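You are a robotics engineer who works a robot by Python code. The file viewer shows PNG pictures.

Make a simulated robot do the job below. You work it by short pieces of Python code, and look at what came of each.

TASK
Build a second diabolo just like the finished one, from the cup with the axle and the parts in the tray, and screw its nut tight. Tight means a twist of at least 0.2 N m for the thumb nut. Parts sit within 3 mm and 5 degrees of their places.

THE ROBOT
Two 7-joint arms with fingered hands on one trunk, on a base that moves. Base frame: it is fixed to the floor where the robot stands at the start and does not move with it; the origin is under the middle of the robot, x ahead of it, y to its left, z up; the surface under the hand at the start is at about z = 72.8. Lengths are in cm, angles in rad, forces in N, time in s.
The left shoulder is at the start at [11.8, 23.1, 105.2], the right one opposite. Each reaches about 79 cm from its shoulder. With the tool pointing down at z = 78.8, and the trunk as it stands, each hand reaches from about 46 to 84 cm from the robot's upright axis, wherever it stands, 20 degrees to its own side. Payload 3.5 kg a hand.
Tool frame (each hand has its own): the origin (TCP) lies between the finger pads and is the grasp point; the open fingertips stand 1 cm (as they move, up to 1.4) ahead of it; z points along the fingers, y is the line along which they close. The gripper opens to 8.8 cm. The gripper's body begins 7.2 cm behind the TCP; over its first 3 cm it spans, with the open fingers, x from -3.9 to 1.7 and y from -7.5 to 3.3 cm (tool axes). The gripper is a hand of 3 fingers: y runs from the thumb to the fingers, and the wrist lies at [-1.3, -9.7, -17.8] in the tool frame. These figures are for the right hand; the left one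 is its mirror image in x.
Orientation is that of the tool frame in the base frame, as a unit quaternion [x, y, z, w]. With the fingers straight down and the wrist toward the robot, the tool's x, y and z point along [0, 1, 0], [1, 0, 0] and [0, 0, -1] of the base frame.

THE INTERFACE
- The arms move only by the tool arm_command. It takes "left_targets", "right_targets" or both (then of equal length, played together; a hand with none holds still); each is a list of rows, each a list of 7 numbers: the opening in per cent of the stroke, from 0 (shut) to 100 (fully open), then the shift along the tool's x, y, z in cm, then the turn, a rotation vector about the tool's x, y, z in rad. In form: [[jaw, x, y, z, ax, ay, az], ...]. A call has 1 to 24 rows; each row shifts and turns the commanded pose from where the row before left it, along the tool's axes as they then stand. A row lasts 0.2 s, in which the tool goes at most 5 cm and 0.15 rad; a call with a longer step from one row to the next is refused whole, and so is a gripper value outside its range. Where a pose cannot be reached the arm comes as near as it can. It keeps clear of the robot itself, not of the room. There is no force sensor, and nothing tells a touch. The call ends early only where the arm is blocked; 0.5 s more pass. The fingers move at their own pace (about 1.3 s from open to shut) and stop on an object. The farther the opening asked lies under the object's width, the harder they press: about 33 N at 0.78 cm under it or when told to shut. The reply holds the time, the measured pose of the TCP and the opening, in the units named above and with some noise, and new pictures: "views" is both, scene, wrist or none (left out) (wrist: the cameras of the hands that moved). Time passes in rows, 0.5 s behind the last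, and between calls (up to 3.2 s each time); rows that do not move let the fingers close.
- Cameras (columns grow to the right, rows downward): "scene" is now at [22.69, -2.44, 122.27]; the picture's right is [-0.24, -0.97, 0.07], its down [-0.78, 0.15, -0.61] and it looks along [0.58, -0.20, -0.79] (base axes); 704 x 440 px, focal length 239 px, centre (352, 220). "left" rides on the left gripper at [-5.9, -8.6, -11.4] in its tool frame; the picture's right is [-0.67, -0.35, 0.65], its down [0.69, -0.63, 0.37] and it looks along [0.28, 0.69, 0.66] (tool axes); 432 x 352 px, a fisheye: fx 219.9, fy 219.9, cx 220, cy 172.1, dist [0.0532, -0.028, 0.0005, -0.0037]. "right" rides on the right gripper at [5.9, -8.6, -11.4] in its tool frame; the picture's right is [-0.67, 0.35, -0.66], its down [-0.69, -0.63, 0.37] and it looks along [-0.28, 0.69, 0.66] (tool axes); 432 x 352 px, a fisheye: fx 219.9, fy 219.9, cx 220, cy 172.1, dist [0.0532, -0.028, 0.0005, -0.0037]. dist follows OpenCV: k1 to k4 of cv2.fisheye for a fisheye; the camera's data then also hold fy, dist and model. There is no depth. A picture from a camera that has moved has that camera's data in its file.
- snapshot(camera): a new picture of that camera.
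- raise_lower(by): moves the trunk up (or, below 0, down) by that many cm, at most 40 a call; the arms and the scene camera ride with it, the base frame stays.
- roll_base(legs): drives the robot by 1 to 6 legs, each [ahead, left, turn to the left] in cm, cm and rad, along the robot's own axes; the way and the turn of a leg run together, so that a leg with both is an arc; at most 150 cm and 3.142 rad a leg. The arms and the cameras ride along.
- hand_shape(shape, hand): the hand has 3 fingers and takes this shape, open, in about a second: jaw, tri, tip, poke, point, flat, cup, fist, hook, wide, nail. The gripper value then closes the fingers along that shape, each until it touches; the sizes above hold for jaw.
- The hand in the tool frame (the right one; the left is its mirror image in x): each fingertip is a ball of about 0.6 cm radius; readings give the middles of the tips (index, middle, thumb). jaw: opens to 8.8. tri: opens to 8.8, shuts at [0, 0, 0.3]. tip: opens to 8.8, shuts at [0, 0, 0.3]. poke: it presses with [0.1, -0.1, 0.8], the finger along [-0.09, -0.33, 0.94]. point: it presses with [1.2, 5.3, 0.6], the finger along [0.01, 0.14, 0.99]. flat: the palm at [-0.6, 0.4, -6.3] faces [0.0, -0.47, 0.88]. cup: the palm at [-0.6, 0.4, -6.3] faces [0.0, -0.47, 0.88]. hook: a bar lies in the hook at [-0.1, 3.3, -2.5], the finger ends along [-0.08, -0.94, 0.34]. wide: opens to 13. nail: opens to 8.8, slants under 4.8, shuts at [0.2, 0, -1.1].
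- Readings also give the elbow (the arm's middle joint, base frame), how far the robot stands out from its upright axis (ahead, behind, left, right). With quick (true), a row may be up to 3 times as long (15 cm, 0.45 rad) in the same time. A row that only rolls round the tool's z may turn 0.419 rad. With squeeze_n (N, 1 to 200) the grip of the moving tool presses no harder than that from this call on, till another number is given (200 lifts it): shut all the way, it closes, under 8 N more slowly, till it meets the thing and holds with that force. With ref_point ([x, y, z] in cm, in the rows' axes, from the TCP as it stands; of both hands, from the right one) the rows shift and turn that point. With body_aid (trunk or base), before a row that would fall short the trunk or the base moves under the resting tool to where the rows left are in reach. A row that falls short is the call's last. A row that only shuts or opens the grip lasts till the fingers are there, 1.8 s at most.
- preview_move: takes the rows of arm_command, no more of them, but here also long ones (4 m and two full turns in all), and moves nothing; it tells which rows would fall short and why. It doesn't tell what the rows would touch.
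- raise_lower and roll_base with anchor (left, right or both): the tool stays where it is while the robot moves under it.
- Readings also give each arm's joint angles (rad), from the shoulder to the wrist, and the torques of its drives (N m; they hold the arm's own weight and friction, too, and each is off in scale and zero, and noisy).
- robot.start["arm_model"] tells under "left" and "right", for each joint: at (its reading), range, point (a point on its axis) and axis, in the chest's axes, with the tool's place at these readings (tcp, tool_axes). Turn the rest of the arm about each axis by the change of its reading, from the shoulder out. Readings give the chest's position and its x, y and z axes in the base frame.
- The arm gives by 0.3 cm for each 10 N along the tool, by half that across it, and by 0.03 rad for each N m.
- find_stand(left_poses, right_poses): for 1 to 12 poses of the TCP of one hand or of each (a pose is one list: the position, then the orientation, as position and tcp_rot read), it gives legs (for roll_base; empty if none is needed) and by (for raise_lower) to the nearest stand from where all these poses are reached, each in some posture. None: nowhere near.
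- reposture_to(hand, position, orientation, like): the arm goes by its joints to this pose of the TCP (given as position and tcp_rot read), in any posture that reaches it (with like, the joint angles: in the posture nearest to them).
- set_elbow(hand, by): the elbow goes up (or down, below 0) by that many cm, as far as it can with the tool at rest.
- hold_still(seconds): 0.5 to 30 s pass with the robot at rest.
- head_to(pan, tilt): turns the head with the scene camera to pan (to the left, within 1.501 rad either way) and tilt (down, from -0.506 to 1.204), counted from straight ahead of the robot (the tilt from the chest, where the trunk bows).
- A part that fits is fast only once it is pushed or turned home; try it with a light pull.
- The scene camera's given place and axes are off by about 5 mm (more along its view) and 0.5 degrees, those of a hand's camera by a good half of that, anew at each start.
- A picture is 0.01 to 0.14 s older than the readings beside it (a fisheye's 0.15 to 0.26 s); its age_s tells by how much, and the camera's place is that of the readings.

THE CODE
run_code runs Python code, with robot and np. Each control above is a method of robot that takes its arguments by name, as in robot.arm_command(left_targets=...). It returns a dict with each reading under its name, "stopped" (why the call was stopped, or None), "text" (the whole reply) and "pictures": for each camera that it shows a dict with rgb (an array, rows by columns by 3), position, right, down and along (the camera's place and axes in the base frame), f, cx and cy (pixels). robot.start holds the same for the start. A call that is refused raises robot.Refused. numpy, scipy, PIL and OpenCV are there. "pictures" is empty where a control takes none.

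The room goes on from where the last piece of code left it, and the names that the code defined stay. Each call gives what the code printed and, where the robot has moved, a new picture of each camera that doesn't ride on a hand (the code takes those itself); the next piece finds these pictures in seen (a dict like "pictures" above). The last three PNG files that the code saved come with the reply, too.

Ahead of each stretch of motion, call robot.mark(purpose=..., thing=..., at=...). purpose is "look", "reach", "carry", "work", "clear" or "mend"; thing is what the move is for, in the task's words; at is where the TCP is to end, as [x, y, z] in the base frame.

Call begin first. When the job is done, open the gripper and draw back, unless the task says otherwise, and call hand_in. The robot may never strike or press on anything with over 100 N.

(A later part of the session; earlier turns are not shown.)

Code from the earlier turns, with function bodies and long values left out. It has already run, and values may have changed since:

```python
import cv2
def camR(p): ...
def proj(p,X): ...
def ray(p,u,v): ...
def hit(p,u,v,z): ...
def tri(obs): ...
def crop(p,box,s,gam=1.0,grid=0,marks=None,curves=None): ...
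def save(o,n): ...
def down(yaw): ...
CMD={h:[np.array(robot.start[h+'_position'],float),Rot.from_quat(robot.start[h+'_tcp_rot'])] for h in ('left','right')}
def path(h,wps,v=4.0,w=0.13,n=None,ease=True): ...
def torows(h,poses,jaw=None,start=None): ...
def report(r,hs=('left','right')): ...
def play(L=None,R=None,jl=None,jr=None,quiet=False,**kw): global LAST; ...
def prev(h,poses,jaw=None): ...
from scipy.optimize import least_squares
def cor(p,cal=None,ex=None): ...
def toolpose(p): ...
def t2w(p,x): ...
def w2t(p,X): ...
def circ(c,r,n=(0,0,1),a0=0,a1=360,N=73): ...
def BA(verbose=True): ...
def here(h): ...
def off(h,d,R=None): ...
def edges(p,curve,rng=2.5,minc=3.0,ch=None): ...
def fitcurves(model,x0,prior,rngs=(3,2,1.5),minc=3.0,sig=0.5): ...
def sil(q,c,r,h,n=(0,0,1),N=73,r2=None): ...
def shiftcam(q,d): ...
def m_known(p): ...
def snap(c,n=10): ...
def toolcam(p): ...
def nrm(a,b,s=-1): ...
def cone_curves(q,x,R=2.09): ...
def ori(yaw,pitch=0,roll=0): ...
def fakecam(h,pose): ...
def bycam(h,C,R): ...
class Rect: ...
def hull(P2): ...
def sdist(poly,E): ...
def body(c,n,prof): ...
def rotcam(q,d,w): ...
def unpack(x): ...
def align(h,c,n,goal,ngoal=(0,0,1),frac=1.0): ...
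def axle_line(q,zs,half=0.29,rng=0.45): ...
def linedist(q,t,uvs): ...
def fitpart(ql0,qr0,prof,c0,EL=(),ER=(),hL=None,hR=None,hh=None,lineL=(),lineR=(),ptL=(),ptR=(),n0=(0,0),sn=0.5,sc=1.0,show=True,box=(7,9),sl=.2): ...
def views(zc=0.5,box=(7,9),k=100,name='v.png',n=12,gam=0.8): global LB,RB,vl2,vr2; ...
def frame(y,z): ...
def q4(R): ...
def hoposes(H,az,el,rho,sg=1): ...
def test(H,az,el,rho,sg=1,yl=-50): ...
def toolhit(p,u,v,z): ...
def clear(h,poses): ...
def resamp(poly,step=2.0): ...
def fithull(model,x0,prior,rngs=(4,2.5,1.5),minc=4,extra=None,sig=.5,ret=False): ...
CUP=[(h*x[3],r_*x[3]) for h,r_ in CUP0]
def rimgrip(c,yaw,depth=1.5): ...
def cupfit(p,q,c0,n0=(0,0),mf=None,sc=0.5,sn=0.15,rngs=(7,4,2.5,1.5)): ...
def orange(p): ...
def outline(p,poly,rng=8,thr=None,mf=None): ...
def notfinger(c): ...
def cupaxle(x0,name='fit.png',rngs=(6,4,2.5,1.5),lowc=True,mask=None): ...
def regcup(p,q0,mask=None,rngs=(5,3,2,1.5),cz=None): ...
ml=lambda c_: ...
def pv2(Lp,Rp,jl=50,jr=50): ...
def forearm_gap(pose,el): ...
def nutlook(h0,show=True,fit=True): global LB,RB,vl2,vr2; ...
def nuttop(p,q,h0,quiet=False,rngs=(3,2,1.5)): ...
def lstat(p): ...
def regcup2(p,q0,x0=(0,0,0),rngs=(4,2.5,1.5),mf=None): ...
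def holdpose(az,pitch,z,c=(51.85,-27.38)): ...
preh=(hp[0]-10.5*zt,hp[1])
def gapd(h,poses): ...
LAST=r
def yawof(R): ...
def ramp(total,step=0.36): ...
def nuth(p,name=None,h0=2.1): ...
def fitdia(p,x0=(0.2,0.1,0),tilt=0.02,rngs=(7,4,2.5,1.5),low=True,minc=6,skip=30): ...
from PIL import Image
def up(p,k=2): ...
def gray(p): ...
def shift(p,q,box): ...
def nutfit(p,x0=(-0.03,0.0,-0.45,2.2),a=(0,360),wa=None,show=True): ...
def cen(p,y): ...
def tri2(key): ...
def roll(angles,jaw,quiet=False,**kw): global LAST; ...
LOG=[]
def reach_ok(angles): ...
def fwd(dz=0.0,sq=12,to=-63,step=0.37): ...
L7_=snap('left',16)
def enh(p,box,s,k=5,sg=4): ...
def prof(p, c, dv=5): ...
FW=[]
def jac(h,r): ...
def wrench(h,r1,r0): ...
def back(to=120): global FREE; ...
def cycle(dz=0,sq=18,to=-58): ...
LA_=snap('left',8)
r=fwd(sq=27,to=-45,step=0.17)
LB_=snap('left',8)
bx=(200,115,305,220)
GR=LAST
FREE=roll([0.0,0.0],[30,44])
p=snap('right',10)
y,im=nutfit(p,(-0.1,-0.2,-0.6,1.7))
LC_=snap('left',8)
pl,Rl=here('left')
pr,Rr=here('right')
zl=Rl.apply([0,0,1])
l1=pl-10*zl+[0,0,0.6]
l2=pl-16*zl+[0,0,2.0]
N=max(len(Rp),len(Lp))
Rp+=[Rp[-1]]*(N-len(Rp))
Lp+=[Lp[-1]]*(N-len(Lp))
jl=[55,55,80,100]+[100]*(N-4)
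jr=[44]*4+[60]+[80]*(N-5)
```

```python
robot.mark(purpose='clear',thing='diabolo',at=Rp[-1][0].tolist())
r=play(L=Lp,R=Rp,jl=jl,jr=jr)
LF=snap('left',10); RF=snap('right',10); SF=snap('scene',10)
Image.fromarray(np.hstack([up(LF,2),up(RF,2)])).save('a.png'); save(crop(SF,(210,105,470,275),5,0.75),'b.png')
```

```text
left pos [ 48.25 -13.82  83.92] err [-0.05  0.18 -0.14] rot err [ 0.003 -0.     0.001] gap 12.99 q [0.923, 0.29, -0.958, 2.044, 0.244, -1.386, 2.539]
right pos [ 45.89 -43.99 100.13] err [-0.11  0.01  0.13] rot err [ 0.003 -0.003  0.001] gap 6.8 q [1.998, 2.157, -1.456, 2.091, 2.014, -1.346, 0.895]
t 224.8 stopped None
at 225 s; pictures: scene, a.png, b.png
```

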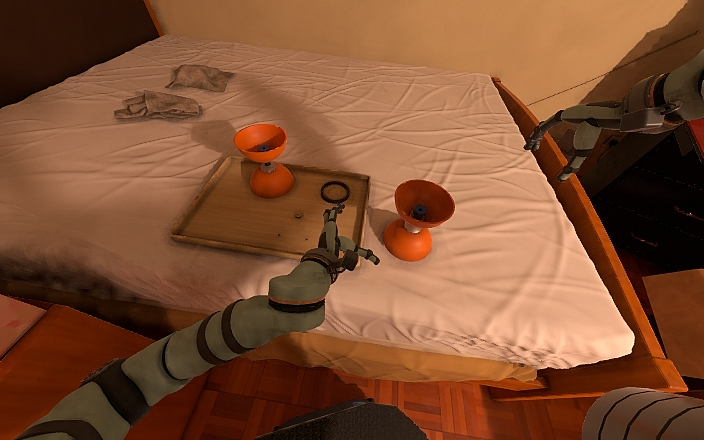

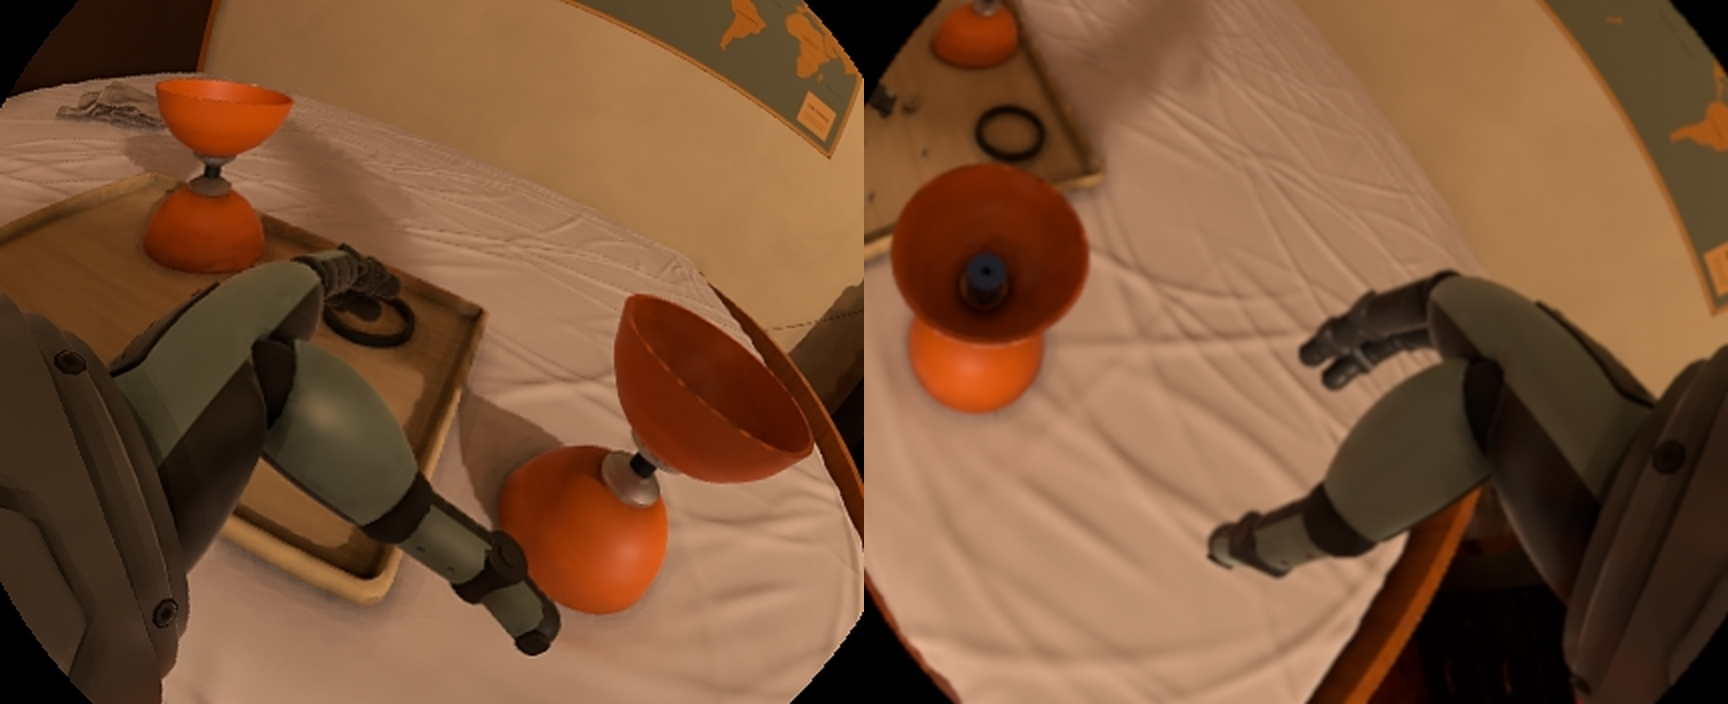

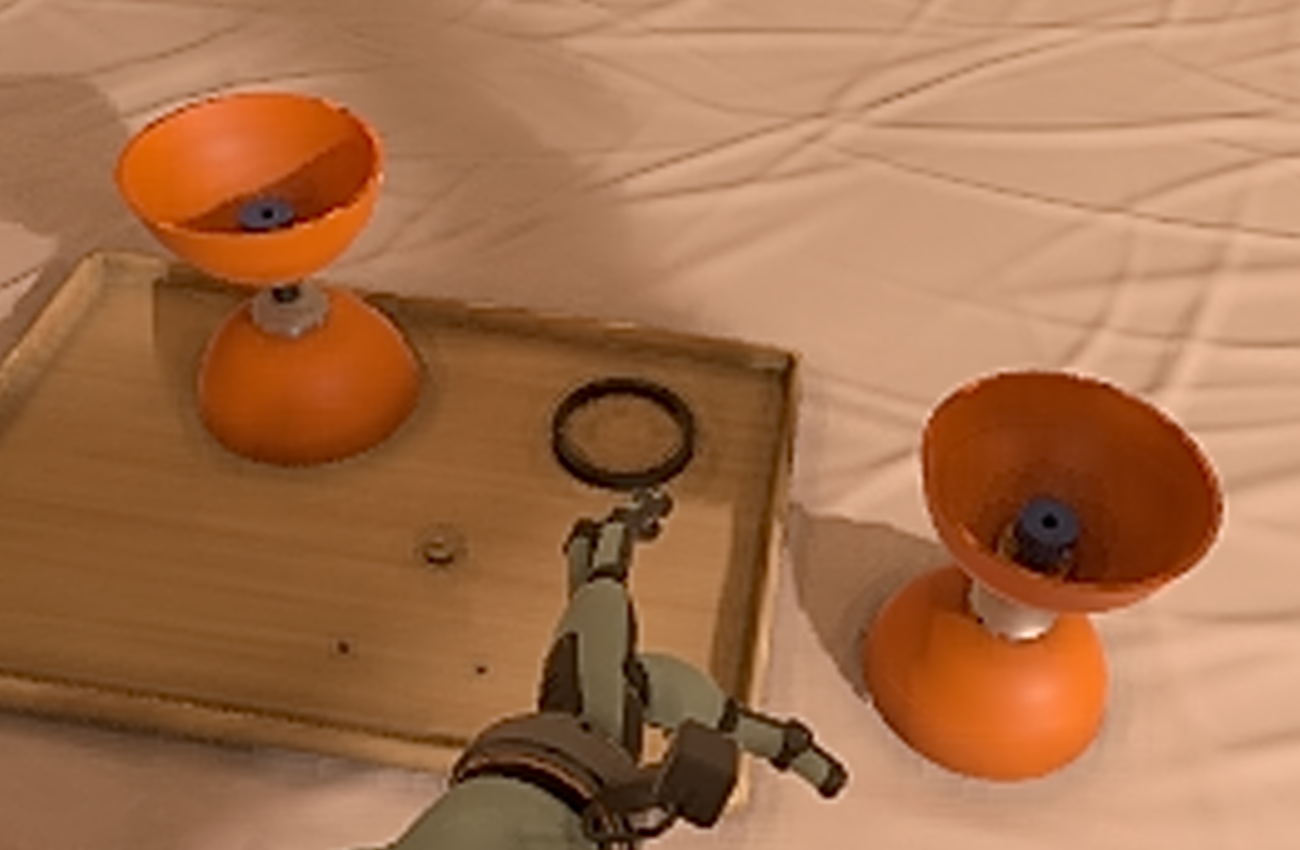

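```python
def fitd(p,b0,hide=None):
    q0=cor(p)
    def cv(x):
        b=np.array(x[:3]); return [hull(proj(q0,body(b+[0,0,x[3]],(0,0,1),CUP))),hull(proj(q0,body(b,(0,0,-1),CUP)))]
    def m(x):
        U,Lw=cv(x); t_=proj(q0,np.array(x[:3])+[0,0,1.8])[0]; s=np.ptp(U[:,0])*0.3
        ins=lambda H,c:np.array([cv2.pointPolygonTest(H.astype(np.float32),tuple(map(float,k)),True)>-2 for k in c])
        return [(p,U,lambda c:(np.linalg.norm(c-t_,axis=1)>s)&~ins(Lw,c)),(p,Lw,lambda c:(np.linalg.norm(c-t_,axis=1)>s)&~ins(U,c))]
    x,C,E=fithull(m,[*b0,3.55],[1,1,.4,.5],rngs=(6,4,2.5,1.5),minc=6); return x,cv(x),q0
ims=[]
for nm,p,b0 in (('new/scene',SF,(51.7,-27.8,77.9)),('model/scene',SF,(78.5,4.6,78.3)),('new/left',LF,(51.7,-27.8,77.9)),('model/left',LF,(78.5,4.6,78.3))):
    x,C,q0=fitd(p,b0); top=np.array(x[:3])+[0,0,x[3]]
    nut=top+[0,0,0.98+1.65]; c=proj(q0,np.array(x[:3])+[0,0,1.8])[0]; w=np.ptp(C[0][:,0])*1.05
    out=''
    if p is SF:
        u=proj(q0,nut)[0]; im=p['rgb'].astype(float); x0,y0=int(u[0])-3,int(u[1])-3; g=cv2.resize(im[y0:y0+8,x0:x0+8].sum(2).astype(np.float32),None,fx=10,fy=10,interpolation=cv2.INTER_CUBIC)
        j,i=np.unravel_index(np.argmin(g[10:-10,10:-10]),(60,60)); h=np.array([x0+(i+10.5)/10-.5,y0+(j+10.5)/10-.5])
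        s=least_squares(lambda z:proj(q0,top+[0,0,z[0]])[0]-h,[2.6]); out='nut top over cup base %.2f (res %s)'%(s.x[0],s.fun.round(1))
    print(nm,'at',x[:3].round(2),'cup spacing %.2f'%x[3],out)
    o=crop(p,(c[0]-w,c[1]-w*1.1,c[0]+w,c[1]+w),350/(2*w),0.8,curves=[np.vstack([k,k[:1]]) for k in C]+[proj(q0,circ(nut,1.3))]); ims.append(cv2.resize(o,(350,368)))
save(np.hstack(ims),'a.png')
```

```text
n [67, 52] med 0.13
new/scene at [ 51.55 -28.15  77.67] cup spacing 3.73 nut top over cup base 2.52 (res [0.2 0.1])
n [51, 47] med 0.15
model/scene at [78.5   4.66 78.37] cup spacing 3.73 nut top over cup base 2.67 (res [-0.5  0.1])
n [121, 90] med 0.2
new/left at [ 51.62 -28.09  77.81] cup spacing 3.59 
n [71, 63] med 0.17
model/left at [78.62  4.73 78.47] cup spacing 3.76
at 225 s; pictures: a.png
```

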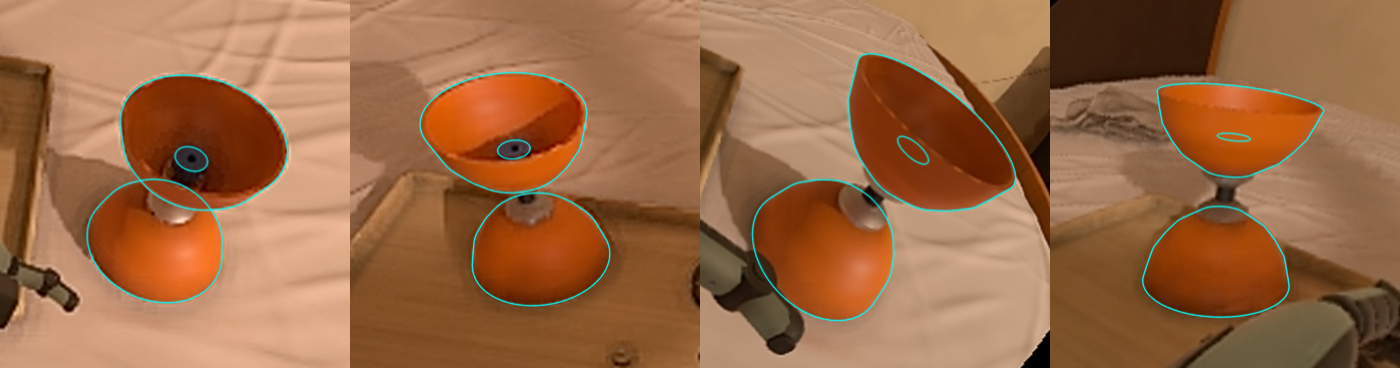

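Request:
hand_in()

```text
Handed in.
```

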